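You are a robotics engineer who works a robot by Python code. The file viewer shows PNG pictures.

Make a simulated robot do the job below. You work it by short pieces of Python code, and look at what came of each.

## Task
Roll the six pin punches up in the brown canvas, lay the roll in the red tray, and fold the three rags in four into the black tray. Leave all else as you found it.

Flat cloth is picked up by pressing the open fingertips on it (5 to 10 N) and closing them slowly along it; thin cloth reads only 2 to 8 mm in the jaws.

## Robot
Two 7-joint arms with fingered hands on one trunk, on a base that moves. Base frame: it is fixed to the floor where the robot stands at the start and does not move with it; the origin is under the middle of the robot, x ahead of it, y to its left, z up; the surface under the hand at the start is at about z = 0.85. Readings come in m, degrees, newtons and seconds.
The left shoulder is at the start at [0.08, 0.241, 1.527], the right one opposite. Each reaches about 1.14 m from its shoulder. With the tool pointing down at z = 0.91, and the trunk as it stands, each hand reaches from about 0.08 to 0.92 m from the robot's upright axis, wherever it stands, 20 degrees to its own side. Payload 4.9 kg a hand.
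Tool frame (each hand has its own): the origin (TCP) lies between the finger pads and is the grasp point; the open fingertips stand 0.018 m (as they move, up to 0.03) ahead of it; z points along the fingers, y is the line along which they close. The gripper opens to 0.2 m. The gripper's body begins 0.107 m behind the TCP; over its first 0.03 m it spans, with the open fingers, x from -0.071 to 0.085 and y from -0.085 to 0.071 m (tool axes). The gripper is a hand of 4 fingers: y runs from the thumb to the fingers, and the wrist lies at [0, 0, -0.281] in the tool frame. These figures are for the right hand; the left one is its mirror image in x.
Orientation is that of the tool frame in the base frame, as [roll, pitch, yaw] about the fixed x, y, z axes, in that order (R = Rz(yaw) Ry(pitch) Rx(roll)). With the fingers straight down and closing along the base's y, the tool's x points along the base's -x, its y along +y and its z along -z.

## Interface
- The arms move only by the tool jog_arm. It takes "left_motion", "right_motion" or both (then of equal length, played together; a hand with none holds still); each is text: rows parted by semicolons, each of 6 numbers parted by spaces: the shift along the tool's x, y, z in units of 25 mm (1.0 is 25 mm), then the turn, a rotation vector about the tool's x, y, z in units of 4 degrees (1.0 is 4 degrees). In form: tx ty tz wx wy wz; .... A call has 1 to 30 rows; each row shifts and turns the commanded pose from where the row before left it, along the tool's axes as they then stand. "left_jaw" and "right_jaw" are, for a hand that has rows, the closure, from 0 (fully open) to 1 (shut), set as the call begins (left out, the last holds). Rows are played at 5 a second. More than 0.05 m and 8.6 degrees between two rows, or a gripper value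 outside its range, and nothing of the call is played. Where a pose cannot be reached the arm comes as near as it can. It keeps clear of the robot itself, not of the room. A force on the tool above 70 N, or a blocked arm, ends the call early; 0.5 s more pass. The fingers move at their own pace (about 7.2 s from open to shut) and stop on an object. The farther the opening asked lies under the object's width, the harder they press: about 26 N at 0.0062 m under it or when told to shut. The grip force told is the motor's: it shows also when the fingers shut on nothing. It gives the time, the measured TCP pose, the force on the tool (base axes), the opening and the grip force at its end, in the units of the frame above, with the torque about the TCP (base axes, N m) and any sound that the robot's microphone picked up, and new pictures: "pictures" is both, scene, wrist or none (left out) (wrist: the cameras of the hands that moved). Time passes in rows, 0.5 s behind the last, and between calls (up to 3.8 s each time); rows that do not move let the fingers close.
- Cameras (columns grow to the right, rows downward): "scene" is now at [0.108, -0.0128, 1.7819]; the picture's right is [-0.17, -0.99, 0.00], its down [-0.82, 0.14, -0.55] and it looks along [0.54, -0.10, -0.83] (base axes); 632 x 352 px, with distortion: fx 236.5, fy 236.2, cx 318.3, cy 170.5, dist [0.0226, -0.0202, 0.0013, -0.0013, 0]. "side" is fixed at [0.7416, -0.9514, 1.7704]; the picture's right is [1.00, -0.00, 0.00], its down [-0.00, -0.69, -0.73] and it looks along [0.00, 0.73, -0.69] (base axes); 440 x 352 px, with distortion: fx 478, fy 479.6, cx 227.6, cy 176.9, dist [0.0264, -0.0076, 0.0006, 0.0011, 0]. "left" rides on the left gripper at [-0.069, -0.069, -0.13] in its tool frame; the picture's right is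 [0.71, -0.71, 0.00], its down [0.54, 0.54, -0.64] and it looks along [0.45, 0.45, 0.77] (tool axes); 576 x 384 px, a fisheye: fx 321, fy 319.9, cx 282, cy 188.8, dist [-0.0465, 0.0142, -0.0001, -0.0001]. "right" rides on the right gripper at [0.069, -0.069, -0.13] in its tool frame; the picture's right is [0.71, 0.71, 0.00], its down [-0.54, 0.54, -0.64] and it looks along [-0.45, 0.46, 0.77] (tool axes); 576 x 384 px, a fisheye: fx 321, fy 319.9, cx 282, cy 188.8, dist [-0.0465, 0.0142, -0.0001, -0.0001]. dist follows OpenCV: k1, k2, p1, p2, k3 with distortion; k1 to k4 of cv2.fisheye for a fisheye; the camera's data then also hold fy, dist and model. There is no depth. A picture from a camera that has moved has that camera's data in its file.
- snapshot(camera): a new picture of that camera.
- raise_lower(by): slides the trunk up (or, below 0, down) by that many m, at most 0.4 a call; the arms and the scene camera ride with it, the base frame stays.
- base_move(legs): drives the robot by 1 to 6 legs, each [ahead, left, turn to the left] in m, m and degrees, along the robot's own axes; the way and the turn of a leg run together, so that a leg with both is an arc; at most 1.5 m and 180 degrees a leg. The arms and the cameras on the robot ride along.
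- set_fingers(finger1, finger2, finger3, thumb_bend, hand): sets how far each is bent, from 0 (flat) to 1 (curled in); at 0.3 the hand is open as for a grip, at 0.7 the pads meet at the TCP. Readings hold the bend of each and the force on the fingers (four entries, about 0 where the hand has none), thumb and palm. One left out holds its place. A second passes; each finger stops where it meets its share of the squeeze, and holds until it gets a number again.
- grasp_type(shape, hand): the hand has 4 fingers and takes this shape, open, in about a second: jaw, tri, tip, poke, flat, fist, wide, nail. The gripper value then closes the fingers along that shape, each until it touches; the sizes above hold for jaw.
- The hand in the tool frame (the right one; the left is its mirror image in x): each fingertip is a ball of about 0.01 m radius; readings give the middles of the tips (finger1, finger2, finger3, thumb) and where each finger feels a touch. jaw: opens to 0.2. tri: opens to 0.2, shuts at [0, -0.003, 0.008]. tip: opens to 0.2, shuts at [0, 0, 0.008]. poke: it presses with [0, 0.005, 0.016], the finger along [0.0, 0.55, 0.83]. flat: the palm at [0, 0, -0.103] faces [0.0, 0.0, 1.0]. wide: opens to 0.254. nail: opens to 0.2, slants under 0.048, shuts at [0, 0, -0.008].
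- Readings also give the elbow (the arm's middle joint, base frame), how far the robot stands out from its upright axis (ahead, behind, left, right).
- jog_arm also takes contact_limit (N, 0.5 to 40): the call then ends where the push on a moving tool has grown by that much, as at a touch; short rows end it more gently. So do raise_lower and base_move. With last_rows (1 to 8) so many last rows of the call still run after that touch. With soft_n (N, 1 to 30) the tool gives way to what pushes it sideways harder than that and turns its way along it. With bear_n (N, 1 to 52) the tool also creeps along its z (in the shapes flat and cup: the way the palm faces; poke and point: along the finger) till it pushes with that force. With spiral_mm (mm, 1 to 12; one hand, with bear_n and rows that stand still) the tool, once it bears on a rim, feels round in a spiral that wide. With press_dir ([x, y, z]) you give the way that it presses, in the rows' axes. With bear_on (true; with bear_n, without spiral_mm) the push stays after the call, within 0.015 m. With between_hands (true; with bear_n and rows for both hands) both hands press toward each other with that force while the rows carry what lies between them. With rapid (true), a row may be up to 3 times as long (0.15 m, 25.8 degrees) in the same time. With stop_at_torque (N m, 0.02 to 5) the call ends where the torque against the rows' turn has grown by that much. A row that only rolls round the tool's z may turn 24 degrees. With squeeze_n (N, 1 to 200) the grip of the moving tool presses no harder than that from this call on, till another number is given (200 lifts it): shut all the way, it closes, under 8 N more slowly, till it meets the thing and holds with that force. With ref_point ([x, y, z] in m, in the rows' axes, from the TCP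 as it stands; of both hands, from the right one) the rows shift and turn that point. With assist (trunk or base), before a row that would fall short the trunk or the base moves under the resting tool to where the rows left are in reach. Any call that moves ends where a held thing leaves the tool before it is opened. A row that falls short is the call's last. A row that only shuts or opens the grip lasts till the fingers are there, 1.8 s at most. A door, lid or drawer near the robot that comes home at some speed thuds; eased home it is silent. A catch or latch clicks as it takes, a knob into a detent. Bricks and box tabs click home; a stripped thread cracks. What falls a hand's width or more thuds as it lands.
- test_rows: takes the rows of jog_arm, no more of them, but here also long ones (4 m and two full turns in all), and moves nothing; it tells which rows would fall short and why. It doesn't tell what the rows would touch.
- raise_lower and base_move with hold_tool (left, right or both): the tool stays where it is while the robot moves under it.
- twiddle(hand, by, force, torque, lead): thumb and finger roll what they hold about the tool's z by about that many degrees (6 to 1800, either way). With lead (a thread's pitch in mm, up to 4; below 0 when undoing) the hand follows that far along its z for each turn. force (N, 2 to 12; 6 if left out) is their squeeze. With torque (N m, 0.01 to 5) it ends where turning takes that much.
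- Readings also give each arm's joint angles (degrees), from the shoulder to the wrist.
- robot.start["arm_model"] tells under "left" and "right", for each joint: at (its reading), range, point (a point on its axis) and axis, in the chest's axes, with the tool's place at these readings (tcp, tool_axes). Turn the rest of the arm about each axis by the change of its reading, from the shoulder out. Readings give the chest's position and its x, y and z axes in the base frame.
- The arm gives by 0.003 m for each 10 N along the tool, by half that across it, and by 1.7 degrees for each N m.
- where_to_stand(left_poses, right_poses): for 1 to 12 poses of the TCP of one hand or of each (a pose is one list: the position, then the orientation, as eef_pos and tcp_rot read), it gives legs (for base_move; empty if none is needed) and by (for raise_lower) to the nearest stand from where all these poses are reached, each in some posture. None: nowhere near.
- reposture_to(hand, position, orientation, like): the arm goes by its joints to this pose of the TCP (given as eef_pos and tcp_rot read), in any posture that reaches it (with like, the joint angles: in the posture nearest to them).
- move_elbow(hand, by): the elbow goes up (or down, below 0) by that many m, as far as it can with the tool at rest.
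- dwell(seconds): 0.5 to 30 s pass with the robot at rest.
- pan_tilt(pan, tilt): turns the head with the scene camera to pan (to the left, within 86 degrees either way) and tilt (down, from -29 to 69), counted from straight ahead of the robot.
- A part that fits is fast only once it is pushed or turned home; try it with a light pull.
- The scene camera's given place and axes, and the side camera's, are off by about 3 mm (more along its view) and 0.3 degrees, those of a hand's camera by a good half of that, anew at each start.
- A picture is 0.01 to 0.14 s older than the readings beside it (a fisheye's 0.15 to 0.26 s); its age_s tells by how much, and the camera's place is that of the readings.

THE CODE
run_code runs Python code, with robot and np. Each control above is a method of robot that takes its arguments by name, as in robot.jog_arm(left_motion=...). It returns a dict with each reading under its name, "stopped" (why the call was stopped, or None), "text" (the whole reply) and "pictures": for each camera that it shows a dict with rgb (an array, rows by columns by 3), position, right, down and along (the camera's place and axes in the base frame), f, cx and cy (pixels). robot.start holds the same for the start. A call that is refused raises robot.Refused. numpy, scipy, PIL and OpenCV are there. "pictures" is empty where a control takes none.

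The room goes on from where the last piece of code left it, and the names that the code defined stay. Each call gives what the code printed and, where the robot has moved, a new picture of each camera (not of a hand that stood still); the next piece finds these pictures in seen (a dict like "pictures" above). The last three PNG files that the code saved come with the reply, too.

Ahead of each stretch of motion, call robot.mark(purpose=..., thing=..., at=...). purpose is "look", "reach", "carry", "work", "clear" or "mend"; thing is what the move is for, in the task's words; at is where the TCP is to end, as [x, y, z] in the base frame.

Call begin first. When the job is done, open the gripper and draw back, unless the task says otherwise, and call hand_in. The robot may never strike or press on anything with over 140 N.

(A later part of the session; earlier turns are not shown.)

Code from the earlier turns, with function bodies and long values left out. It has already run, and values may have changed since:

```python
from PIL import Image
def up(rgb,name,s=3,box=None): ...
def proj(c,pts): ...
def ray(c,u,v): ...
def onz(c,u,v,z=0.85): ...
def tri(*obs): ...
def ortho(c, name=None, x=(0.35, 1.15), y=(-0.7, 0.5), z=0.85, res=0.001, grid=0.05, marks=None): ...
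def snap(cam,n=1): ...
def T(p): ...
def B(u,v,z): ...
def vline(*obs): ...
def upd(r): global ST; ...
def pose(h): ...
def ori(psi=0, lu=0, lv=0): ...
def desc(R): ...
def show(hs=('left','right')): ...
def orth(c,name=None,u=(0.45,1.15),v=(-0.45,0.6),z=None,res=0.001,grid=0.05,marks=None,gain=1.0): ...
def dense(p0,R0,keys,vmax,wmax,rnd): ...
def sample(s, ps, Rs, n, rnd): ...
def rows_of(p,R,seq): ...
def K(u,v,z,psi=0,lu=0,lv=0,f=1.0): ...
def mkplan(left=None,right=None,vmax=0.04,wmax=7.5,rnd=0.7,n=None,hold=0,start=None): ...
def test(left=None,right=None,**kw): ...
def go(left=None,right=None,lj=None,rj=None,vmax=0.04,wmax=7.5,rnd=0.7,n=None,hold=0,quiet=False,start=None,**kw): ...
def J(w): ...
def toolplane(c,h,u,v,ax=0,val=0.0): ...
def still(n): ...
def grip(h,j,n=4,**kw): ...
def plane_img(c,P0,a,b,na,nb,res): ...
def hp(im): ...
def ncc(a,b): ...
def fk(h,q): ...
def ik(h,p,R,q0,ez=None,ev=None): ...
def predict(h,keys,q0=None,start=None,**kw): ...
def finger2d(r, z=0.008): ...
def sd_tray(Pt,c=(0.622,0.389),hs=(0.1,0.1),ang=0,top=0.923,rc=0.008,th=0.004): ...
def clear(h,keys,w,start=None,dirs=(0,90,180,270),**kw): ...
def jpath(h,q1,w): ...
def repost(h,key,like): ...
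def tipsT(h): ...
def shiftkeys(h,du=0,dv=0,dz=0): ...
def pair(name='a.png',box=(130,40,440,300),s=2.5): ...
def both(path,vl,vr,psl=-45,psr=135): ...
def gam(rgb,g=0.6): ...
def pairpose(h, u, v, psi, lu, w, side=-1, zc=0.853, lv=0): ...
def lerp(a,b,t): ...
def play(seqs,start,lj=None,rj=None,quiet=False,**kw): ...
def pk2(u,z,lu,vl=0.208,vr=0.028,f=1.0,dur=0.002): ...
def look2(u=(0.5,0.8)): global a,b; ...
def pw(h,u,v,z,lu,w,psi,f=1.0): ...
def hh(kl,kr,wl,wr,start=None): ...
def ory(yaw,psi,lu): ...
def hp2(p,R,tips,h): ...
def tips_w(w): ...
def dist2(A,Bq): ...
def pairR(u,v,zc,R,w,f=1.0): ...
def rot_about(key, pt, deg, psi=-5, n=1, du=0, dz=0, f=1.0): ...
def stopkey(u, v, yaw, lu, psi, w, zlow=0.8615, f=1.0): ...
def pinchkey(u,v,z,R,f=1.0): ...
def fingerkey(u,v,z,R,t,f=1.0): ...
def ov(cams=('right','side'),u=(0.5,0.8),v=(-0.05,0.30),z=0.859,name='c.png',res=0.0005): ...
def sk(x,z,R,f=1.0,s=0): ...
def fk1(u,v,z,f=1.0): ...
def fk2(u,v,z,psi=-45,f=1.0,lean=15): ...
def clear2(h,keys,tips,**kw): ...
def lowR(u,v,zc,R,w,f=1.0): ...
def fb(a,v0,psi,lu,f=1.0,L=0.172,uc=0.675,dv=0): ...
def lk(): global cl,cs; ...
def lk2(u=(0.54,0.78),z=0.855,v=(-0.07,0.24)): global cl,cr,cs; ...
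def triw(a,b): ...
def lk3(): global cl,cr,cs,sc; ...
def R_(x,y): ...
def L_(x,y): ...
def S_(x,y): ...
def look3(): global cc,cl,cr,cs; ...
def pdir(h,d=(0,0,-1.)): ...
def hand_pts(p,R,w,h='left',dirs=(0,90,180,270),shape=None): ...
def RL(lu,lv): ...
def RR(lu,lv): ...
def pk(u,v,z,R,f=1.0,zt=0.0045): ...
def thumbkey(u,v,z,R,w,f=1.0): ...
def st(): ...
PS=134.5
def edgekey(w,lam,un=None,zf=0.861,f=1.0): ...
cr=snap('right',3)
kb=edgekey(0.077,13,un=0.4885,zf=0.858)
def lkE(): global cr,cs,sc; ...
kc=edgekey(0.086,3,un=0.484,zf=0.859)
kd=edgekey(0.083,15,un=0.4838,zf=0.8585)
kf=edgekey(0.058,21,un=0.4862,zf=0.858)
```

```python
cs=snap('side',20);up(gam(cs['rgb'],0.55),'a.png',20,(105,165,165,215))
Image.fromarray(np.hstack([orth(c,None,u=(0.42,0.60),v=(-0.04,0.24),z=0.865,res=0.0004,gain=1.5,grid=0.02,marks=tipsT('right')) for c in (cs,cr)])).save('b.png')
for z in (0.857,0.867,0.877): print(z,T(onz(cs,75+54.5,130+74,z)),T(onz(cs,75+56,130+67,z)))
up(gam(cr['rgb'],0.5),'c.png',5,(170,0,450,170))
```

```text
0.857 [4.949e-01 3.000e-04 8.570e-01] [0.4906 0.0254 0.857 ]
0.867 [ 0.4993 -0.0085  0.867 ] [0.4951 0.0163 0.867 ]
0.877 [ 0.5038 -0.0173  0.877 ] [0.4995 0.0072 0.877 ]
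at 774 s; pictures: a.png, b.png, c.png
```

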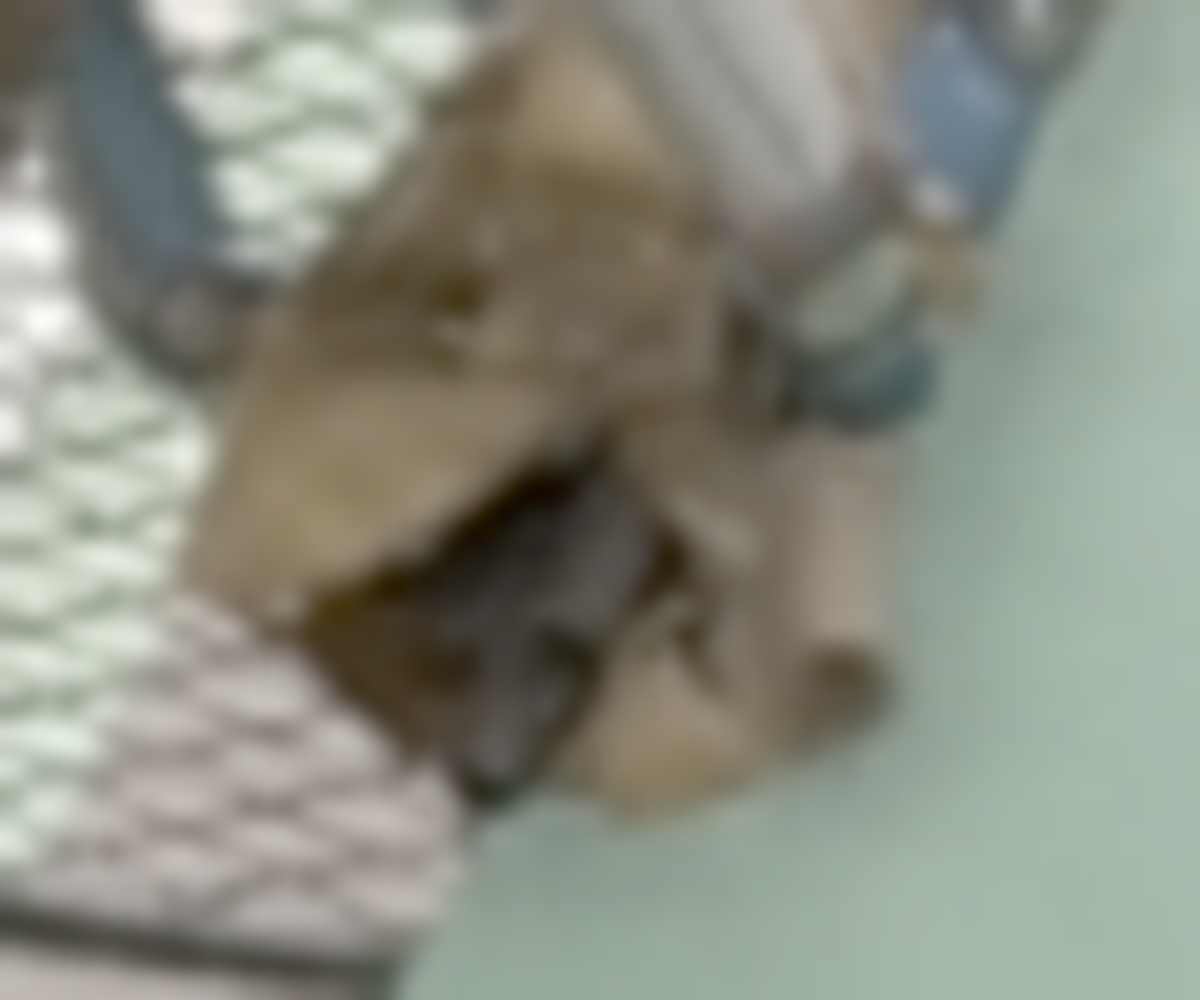

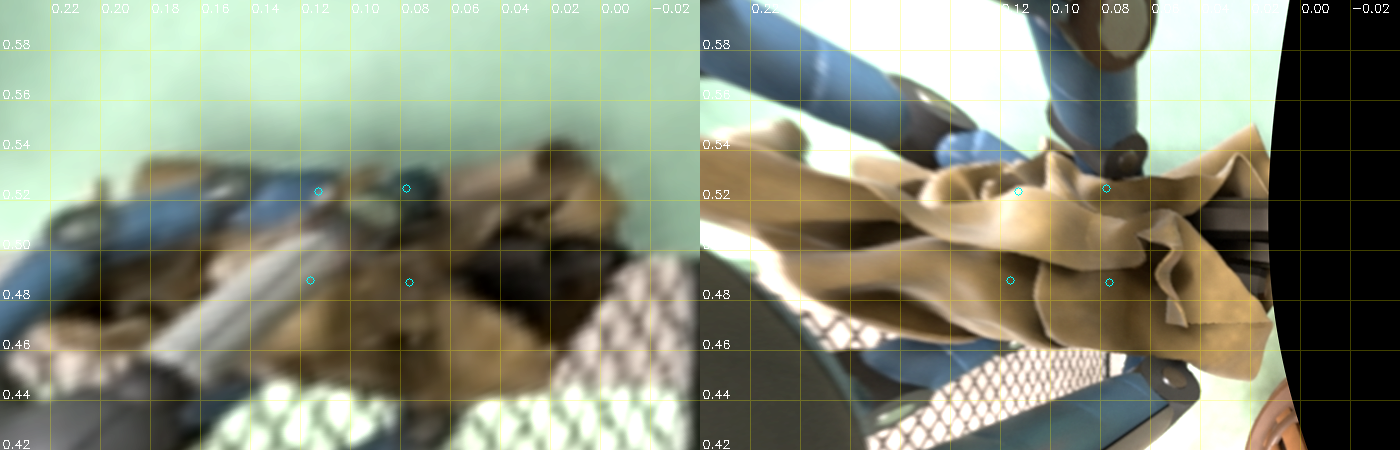

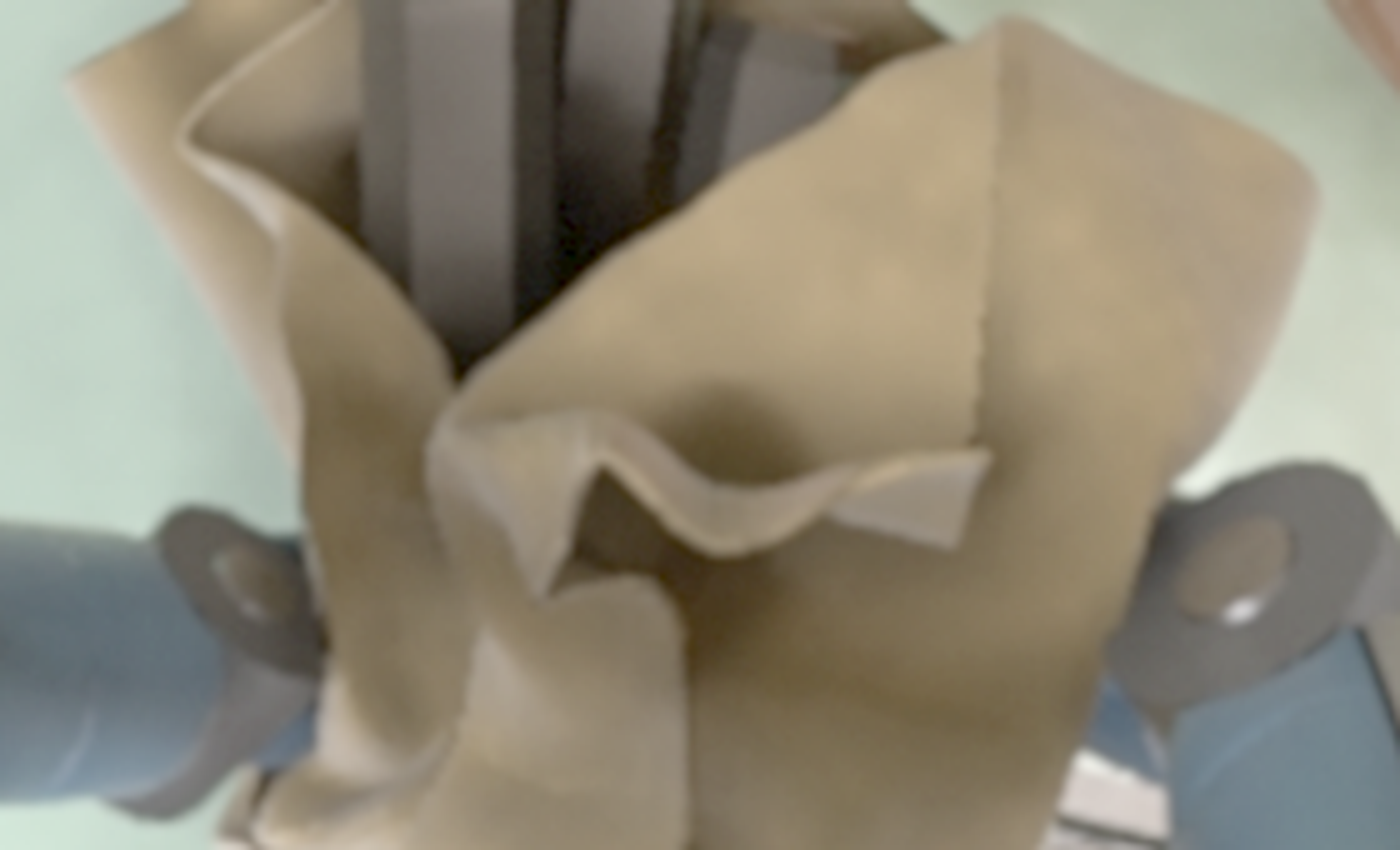

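```python
for (a,b) in [((325,8),(126.5,196)),((325,8),(129.5,204)),((295,0),(129.5,204)),((262,0),(133,196))]:
    p,e=tri((cr,*a),(cs,*b));print(a,b,T(p),e)
for px in [(325,7),(310,5),(295,0),(262,0),(262,60),(293,40)]:
    print(px,[T(onz(cr,*px,z)).tolist() for z in (0.86,0.87,0.88)])
s0=robot.start['pictures']
Image.fromarray(np.hstack([orth(s0[k],None,u=(0.5,0.95),v=(-0.12,0.3),z=0.857,res=0.0006,gain=1.3,grid=0.05) for k in s0 if k in('scene','side')])).save('a.png')
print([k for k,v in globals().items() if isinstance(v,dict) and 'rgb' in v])
import os;print(os.listdir('.'))
```

```text
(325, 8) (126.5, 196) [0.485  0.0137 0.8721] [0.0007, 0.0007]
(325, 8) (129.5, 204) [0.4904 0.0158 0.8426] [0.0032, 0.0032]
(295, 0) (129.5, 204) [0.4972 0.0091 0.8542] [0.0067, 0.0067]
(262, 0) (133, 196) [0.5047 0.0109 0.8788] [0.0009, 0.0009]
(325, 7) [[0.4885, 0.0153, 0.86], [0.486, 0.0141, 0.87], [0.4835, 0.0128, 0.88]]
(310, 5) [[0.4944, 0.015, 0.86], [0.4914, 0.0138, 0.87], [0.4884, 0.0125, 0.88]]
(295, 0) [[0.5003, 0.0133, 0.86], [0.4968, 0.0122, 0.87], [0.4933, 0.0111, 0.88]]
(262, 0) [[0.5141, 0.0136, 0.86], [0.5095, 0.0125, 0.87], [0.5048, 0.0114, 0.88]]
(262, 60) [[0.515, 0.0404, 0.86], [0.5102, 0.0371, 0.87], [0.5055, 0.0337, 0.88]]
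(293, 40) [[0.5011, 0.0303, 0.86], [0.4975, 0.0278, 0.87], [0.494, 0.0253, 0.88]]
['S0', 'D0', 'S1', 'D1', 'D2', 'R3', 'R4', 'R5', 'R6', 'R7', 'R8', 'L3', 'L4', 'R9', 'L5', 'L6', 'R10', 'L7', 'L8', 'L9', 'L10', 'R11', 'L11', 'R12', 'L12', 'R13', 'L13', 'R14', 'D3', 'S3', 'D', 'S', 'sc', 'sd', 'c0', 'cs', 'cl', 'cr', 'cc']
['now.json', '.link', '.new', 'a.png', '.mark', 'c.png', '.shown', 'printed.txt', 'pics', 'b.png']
at 774 s; pictures: a.png
```

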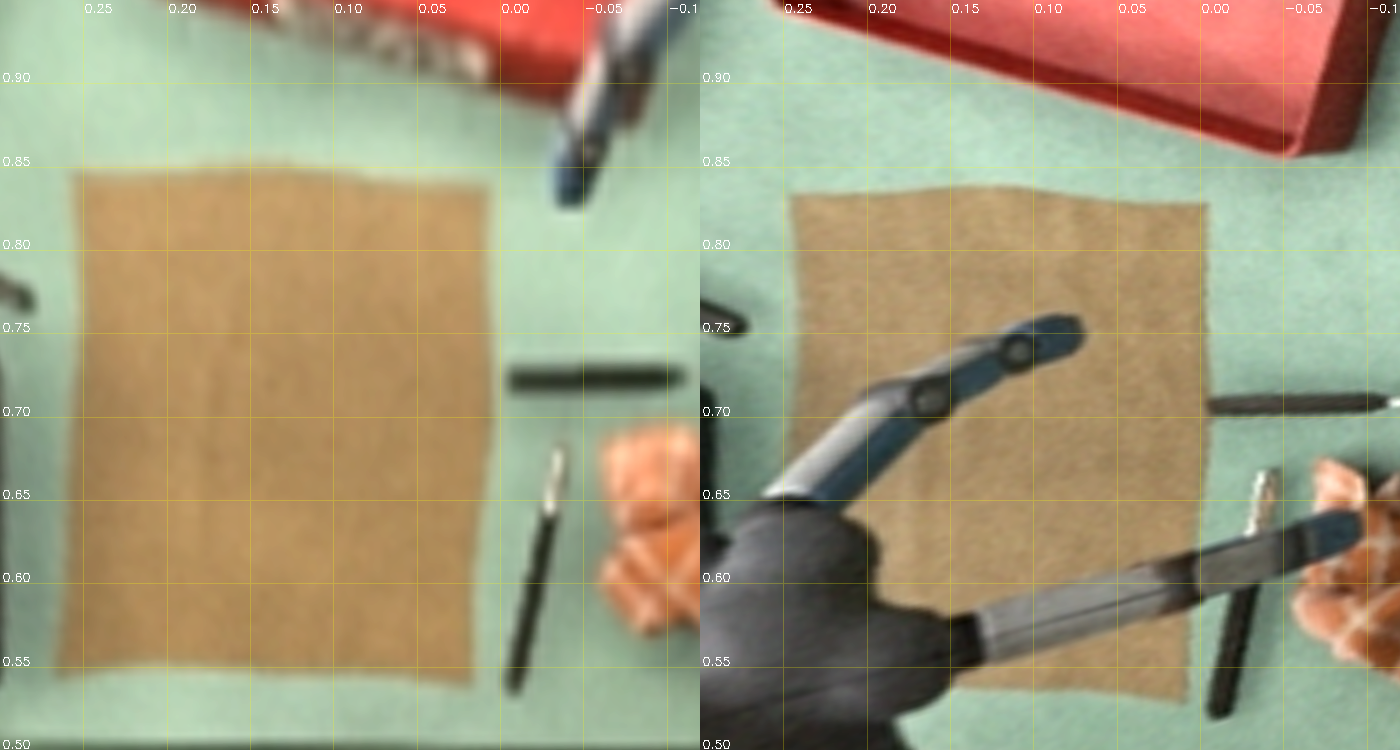

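```python
def f1key(w,lam,yaw,u1,v1,zf=0.859,f=1.0):
    R=ory(yaw,PS,-lam);d=0.7071*(w+0.02)
    return (B(u1,v1,zf-d*np.sin(np.radians(lam)))-R.apply([w/2+0.01,0,0.008]),R,f)
def tipsk(k,w):
    r_=w/2+0.01;return [T(k[0]+k[1].apply(t)).tolist() for t in ([r_,0,.008],[0,r_,.008],[-r_,0,.008],[0,-r_,.008])]
kg=f1key(0.034,26,11,0.4862,0.074);kh=f1key(0.018,31,22,0.4862,0.072)
print(tipsk(kf,0.058));print(tipsk(kg,0.034));print(tipsk(kh,0.018))
test(right=[kg,kh])
```

```text
[[0.486, 0.0697, 0.8381], [0.4864, 0.1248, 0.8383], [0.5379, 0.1243, 0.8581], [0.5375, 0.0692, 0.8579]]
[[0.4862, 0.074, 0.8423], [0.4792, 0.1115, 0.8424], [0.513, 0.1178, 0.8591], [0.52, 0.0802, 0.859]]
[[0.4862, 0.072, 0.8452], [0.4763, 0.097, 0.8453], [0.4978, 0.1054, 0.8591], [0.5076, 0.0804, 0.859]]
5 rows: every row is in reach
right fingertips at the last pose, as now bent (base frame): [[0.487, -0.027, 0.836], [0.48, 0.015, 0.838], [0.514, 0.016, 0.862], [0.522, -0.018, 0.861]]
at 774 s; pictures: scene, side
```

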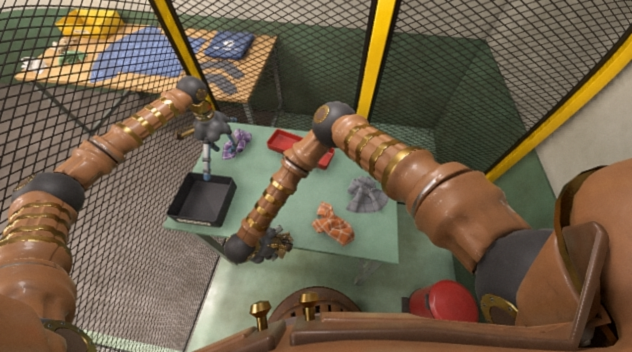

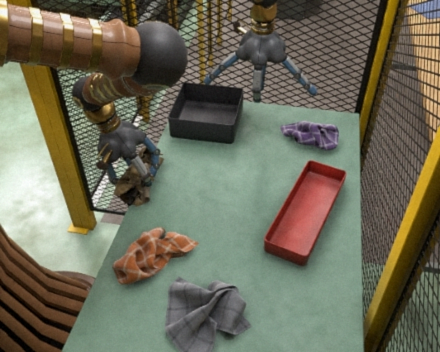

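```python
r=go(right=[kg],rj=J(0.034),start={'right':kf[:2]},vmax=0.007,wmax=3,rnd=0.4,n=5,hold=2);st();lkE()
```

```text
t 776.1 stopped None
right uvz [0.4964 0.0947 0.8594] psi,lu,lv [145.6 -26.   -5.4] F [0.3, 0.6, 4.8] w 0.035 grip 11.0 ff [0.1, 0.0, 0.6, 0.0, 7.8, 0.0] 
    elbow [ 0.642 -0.11   1.371] q [-14.6, 73.4, -134.3, 103.4, 40.9, -76.4, 15.1]
    err right [ 0.0002 -0.0005  0.0015] 0.64 rows 7
    ["right joints allow a turn about the tool's z of: [230.0, -200.0]", 'stops so far: 1']
  tipsT [[0.4846, 0.0826, 0.8483], [0.4859, 0.1007, 0.8522], [0.5043, 0.103, 0.8647], [0.5137, 0.0837, 0.8629]] 
  bend [0.68, 0.71, 0.72, 0.63] touch [None, None, [-0.0062, 0.0029, 0.0024], [0.0061, -0.02, 0.0139]] meanF [1.28, 0.56, 3.2]
touchT [None, None, [0.4983, 0.1016, 0.8584], [0.5145, 0.0794, 0.8512]] torque [-0.12, -0.51, 0.16]
at 777 s; pictures: scene, right, side, a.png, b.png, c.png
```

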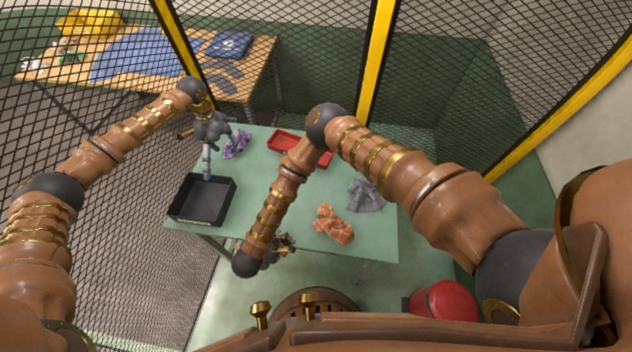

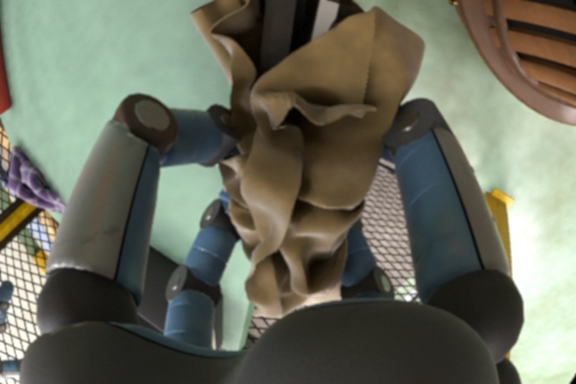

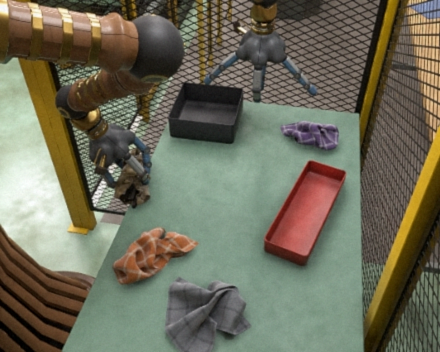

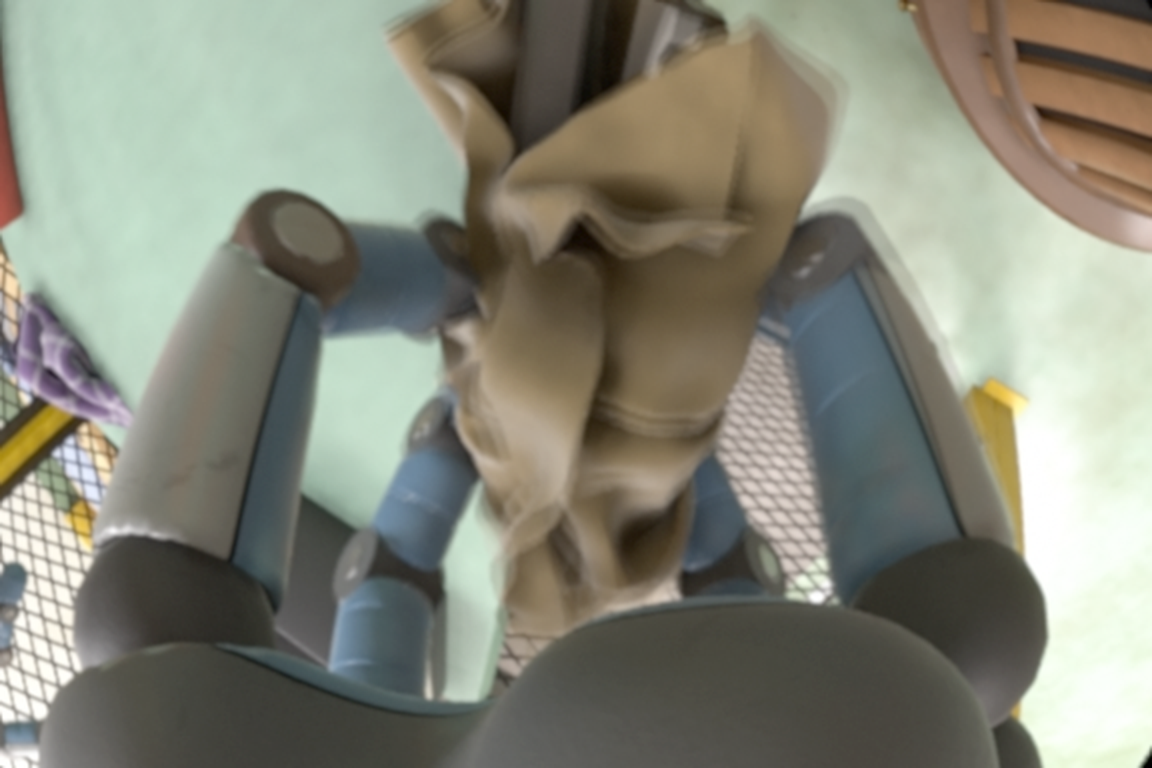

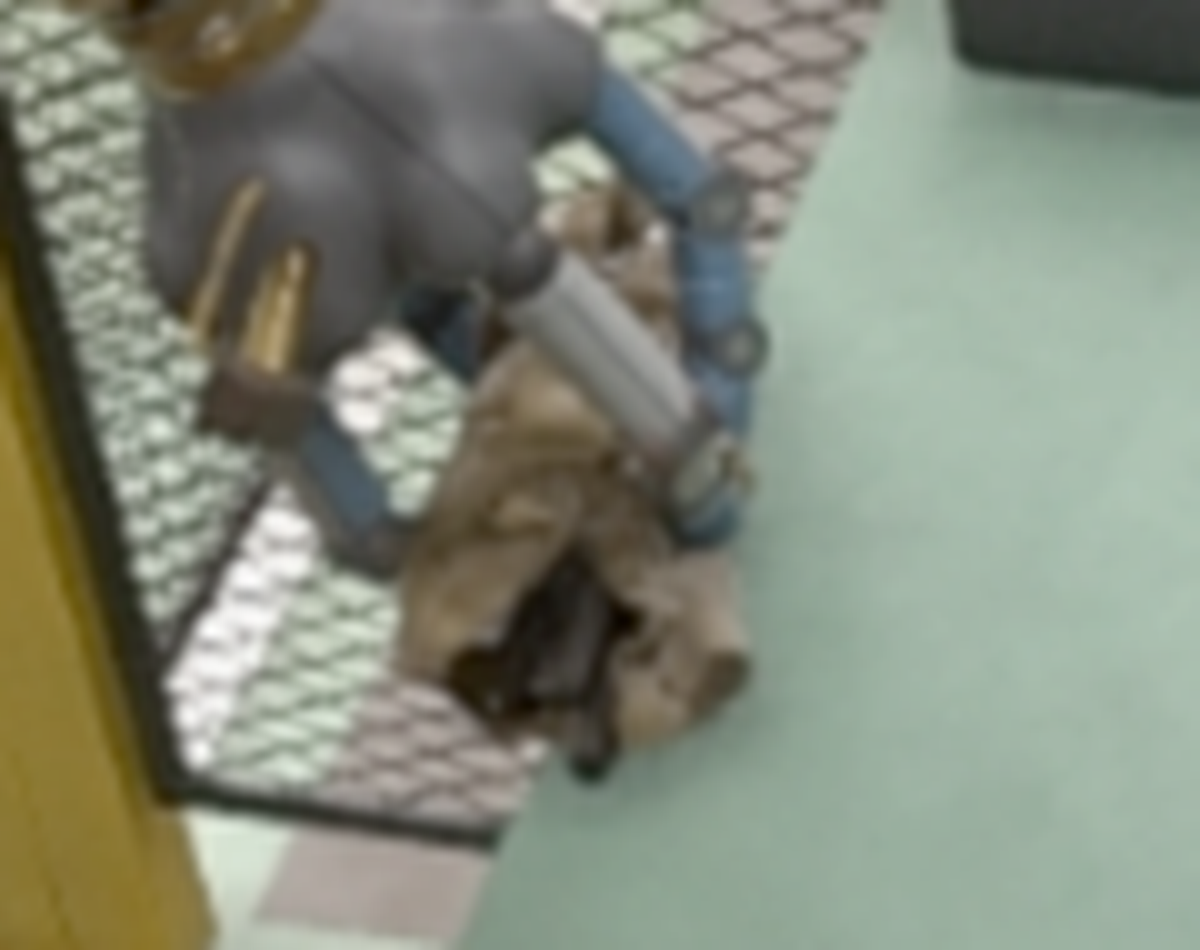

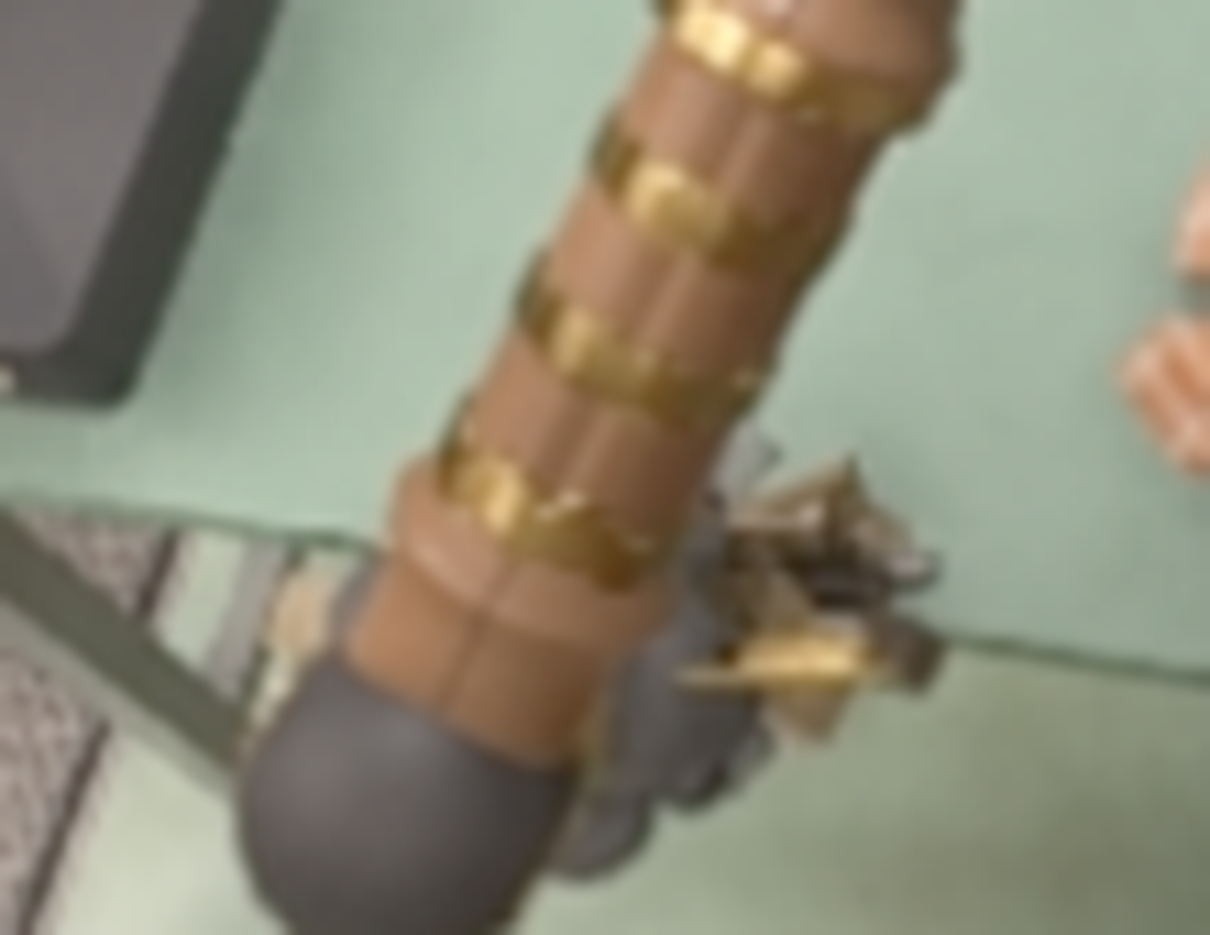

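```python
r=upd(robot.dwell(seconds=0.5));show(('right',));st();lkE()
cs=snap('side',16);up(gam(cs['rgb'],0.55),'c.png',18,(100,155,165,215))
```

```text
t 777.7 stopped None
right uvz [0.4939 0.0948 0.8605] psi,lu,lv [145.6 -25.8  -5.7] F [-2.4, -0.9, 5.4] w 0.0343 grip 0.3 ff [0.0, 0.0, 5.0, 0.1, 4.1, 0.1] 
    elbow [ 0.642 -0.11   1.372] q [-14.5, 73.4, -134.2, 103.7, 40.8, -76.4, 15.3]
  tipsT [[0.4828, 0.0751, 0.8436], [0.4775, 0.1105, 0.8453], [0.5068, 0.1113, 0.8631], [0.5161, 0.0811, 0.8624]] 
  bend [0.63, 0.64, 0.67, 0.63] touch [None, None, [-0.0184, 0.004, 0.0166], [0.0063, -0.0261, 0.0186]] meanF [-2.4, -0.83, 5.4]
touchT [None, None, [0.5071, 0.1136, 0.8504], [0.5186, 0.0764, 0.8498]] torque [0.44, -0.36, 0.23]
at 778 s; pictures: scene, side, a.png, b.png, c.png
```

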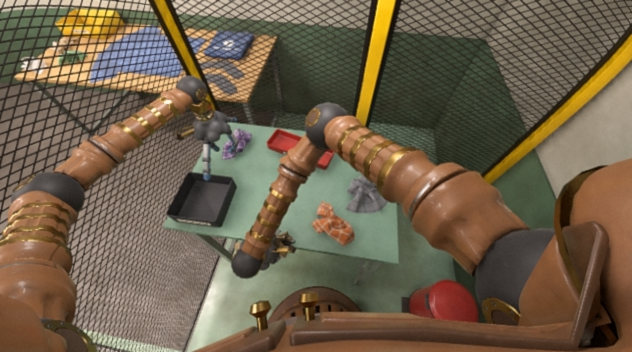

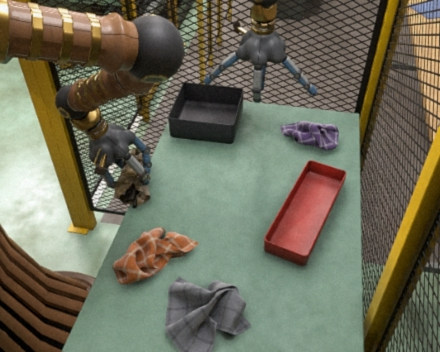

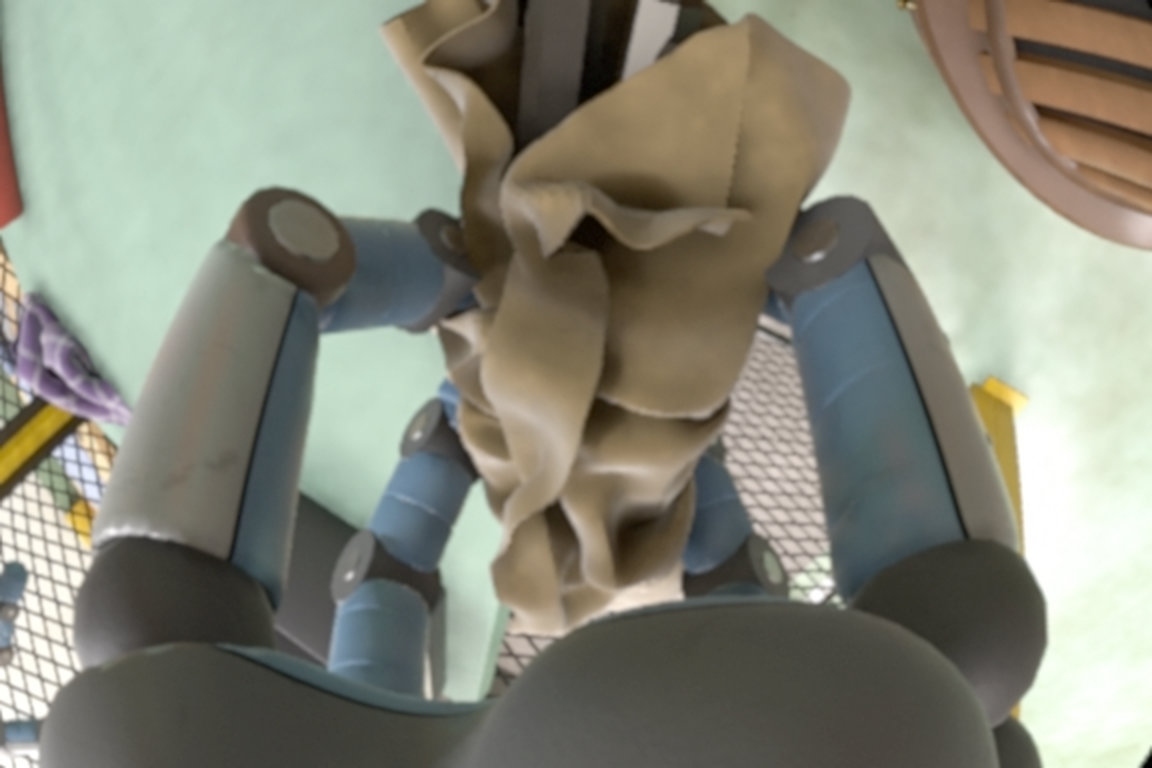

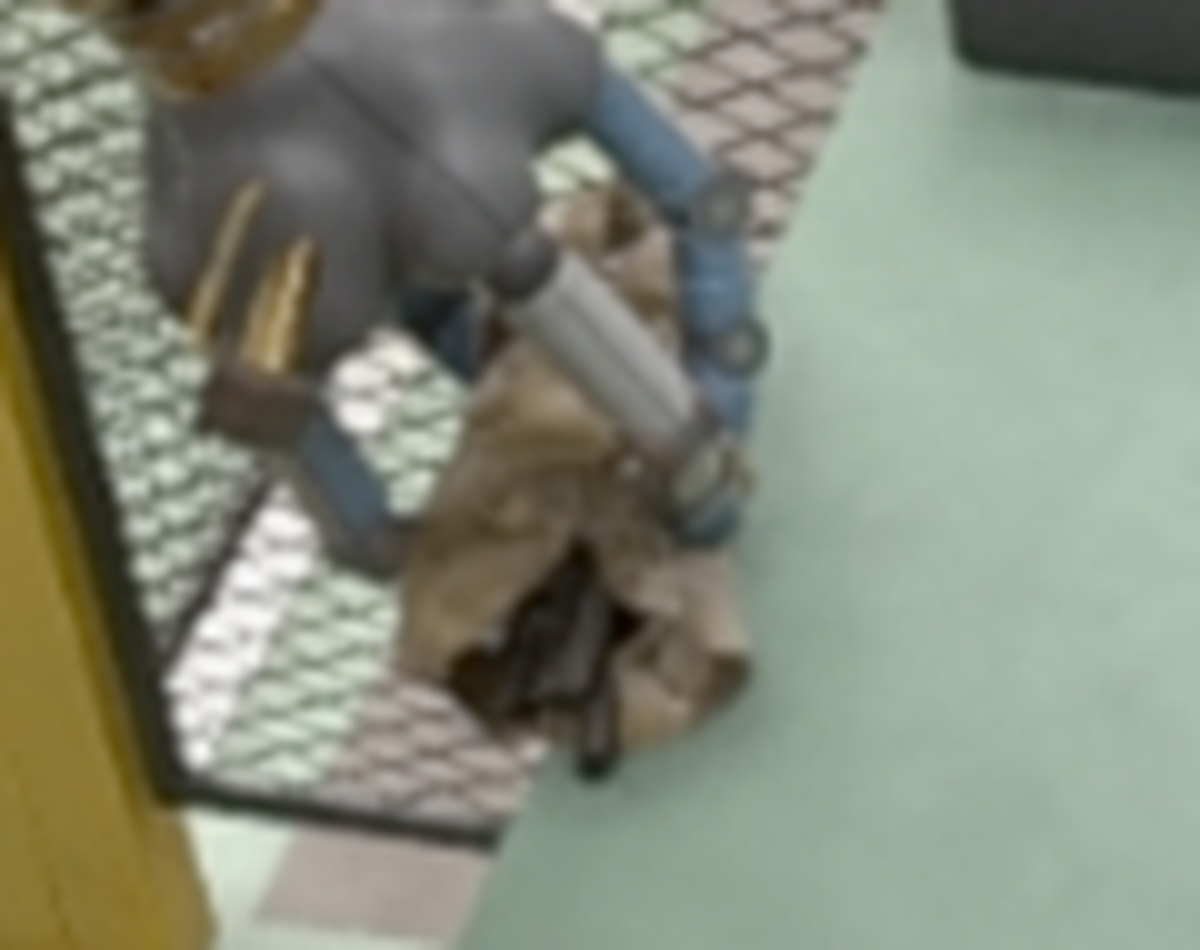

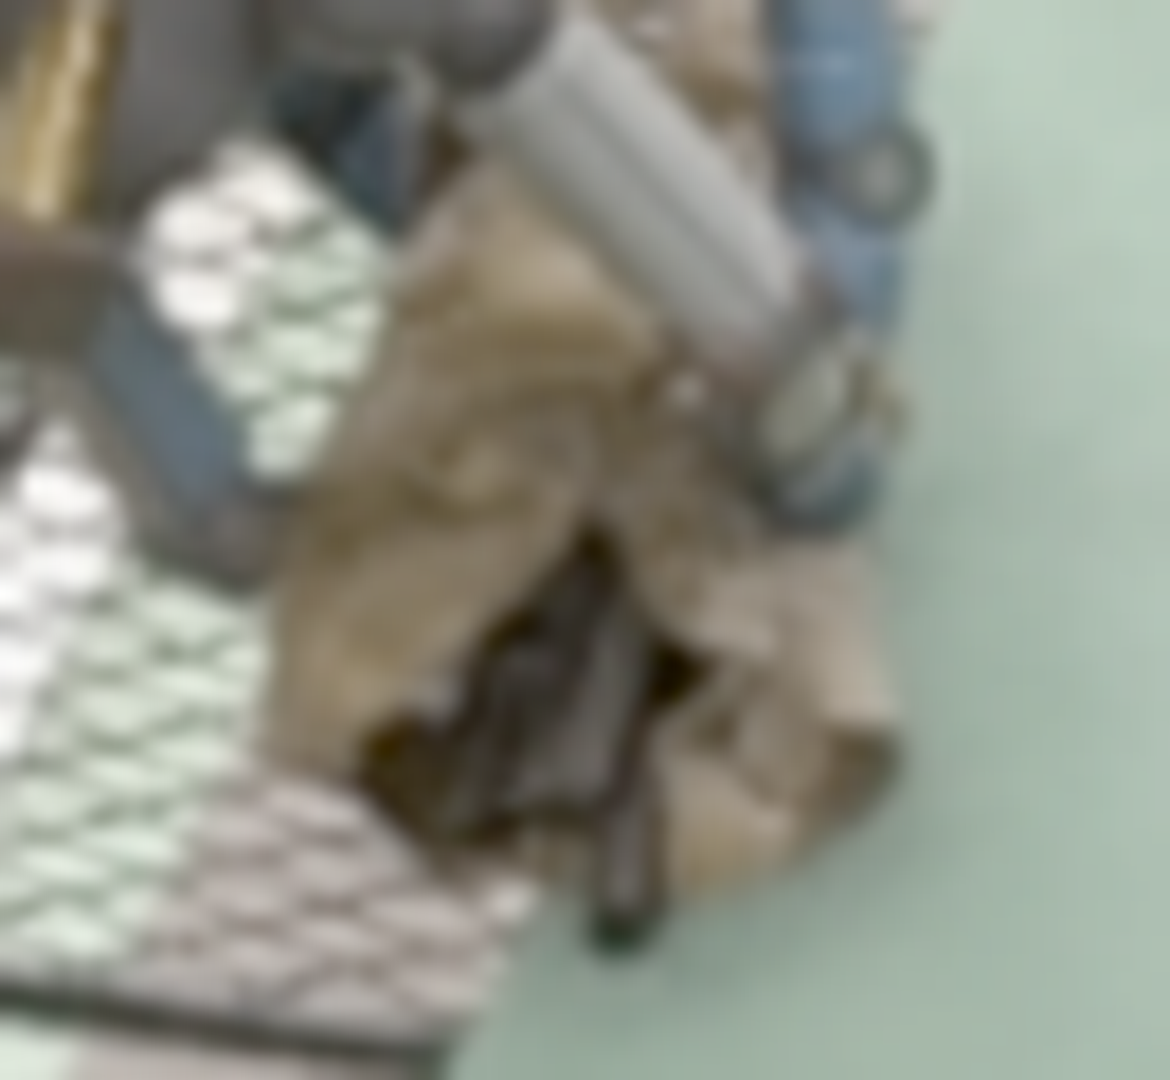

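```python
kh=f1key(0.018,27,21,0.4868,0.071,zf=0.8605)
r=go(right=[kh],rj=J(0.018),start={'right':kg[:2]},vmax=0.007,wmax=3,rnd=0.4,n=5,hold=6,squeeze_n=14);st();lkE()
cs=snap('side',16);up(gam(cs['rgb'],0.55),'c.png',18,(100,155,165,215))
```

```text
t 780.4 stopped None
right uvz [0.4894 0.086  0.8614] psi,lu,lv [155.5 -25.8  -9.9] F [0.2, -0.9, -2.9] w 0.0238 grip 12.7 ff [0.0, 0.1, 0.1, 0.1, 4.4, 0.0] 
    elbow [ 0.6494 -0.1229  1.367 ] q [-12.6, 72.9, -136.0, 107.2, 34.2, -76.8, 9.5]
    err right [-0.0005 -0.0005 -0.0002] 0.66 rows 11
    ["right joints allow a turn about the tool's z of: [240.0, -190.0]", 'stops so far: 1']
  tipsT [[0.4832, 0.0737, 0.8492], [0.4803, 0.0914, 0.8532], [0.496, 0.0971, 0.8628], [0.5068, 0.0793, 0.8623]] 
  bend [0.68, 0.71, 0.71, 0.65] touch [None, None, None, [0.0057, -0.0177, 0.0137]] meanF [-1.4, 0.42, -2.37]
touchT [None, None, None, [0.5082, 0.0754, 0.8531]] torque [0.13, -0.21, 0.07]
at 782 s; pictures: scene, right, side, a.png, b.png, c.png
```

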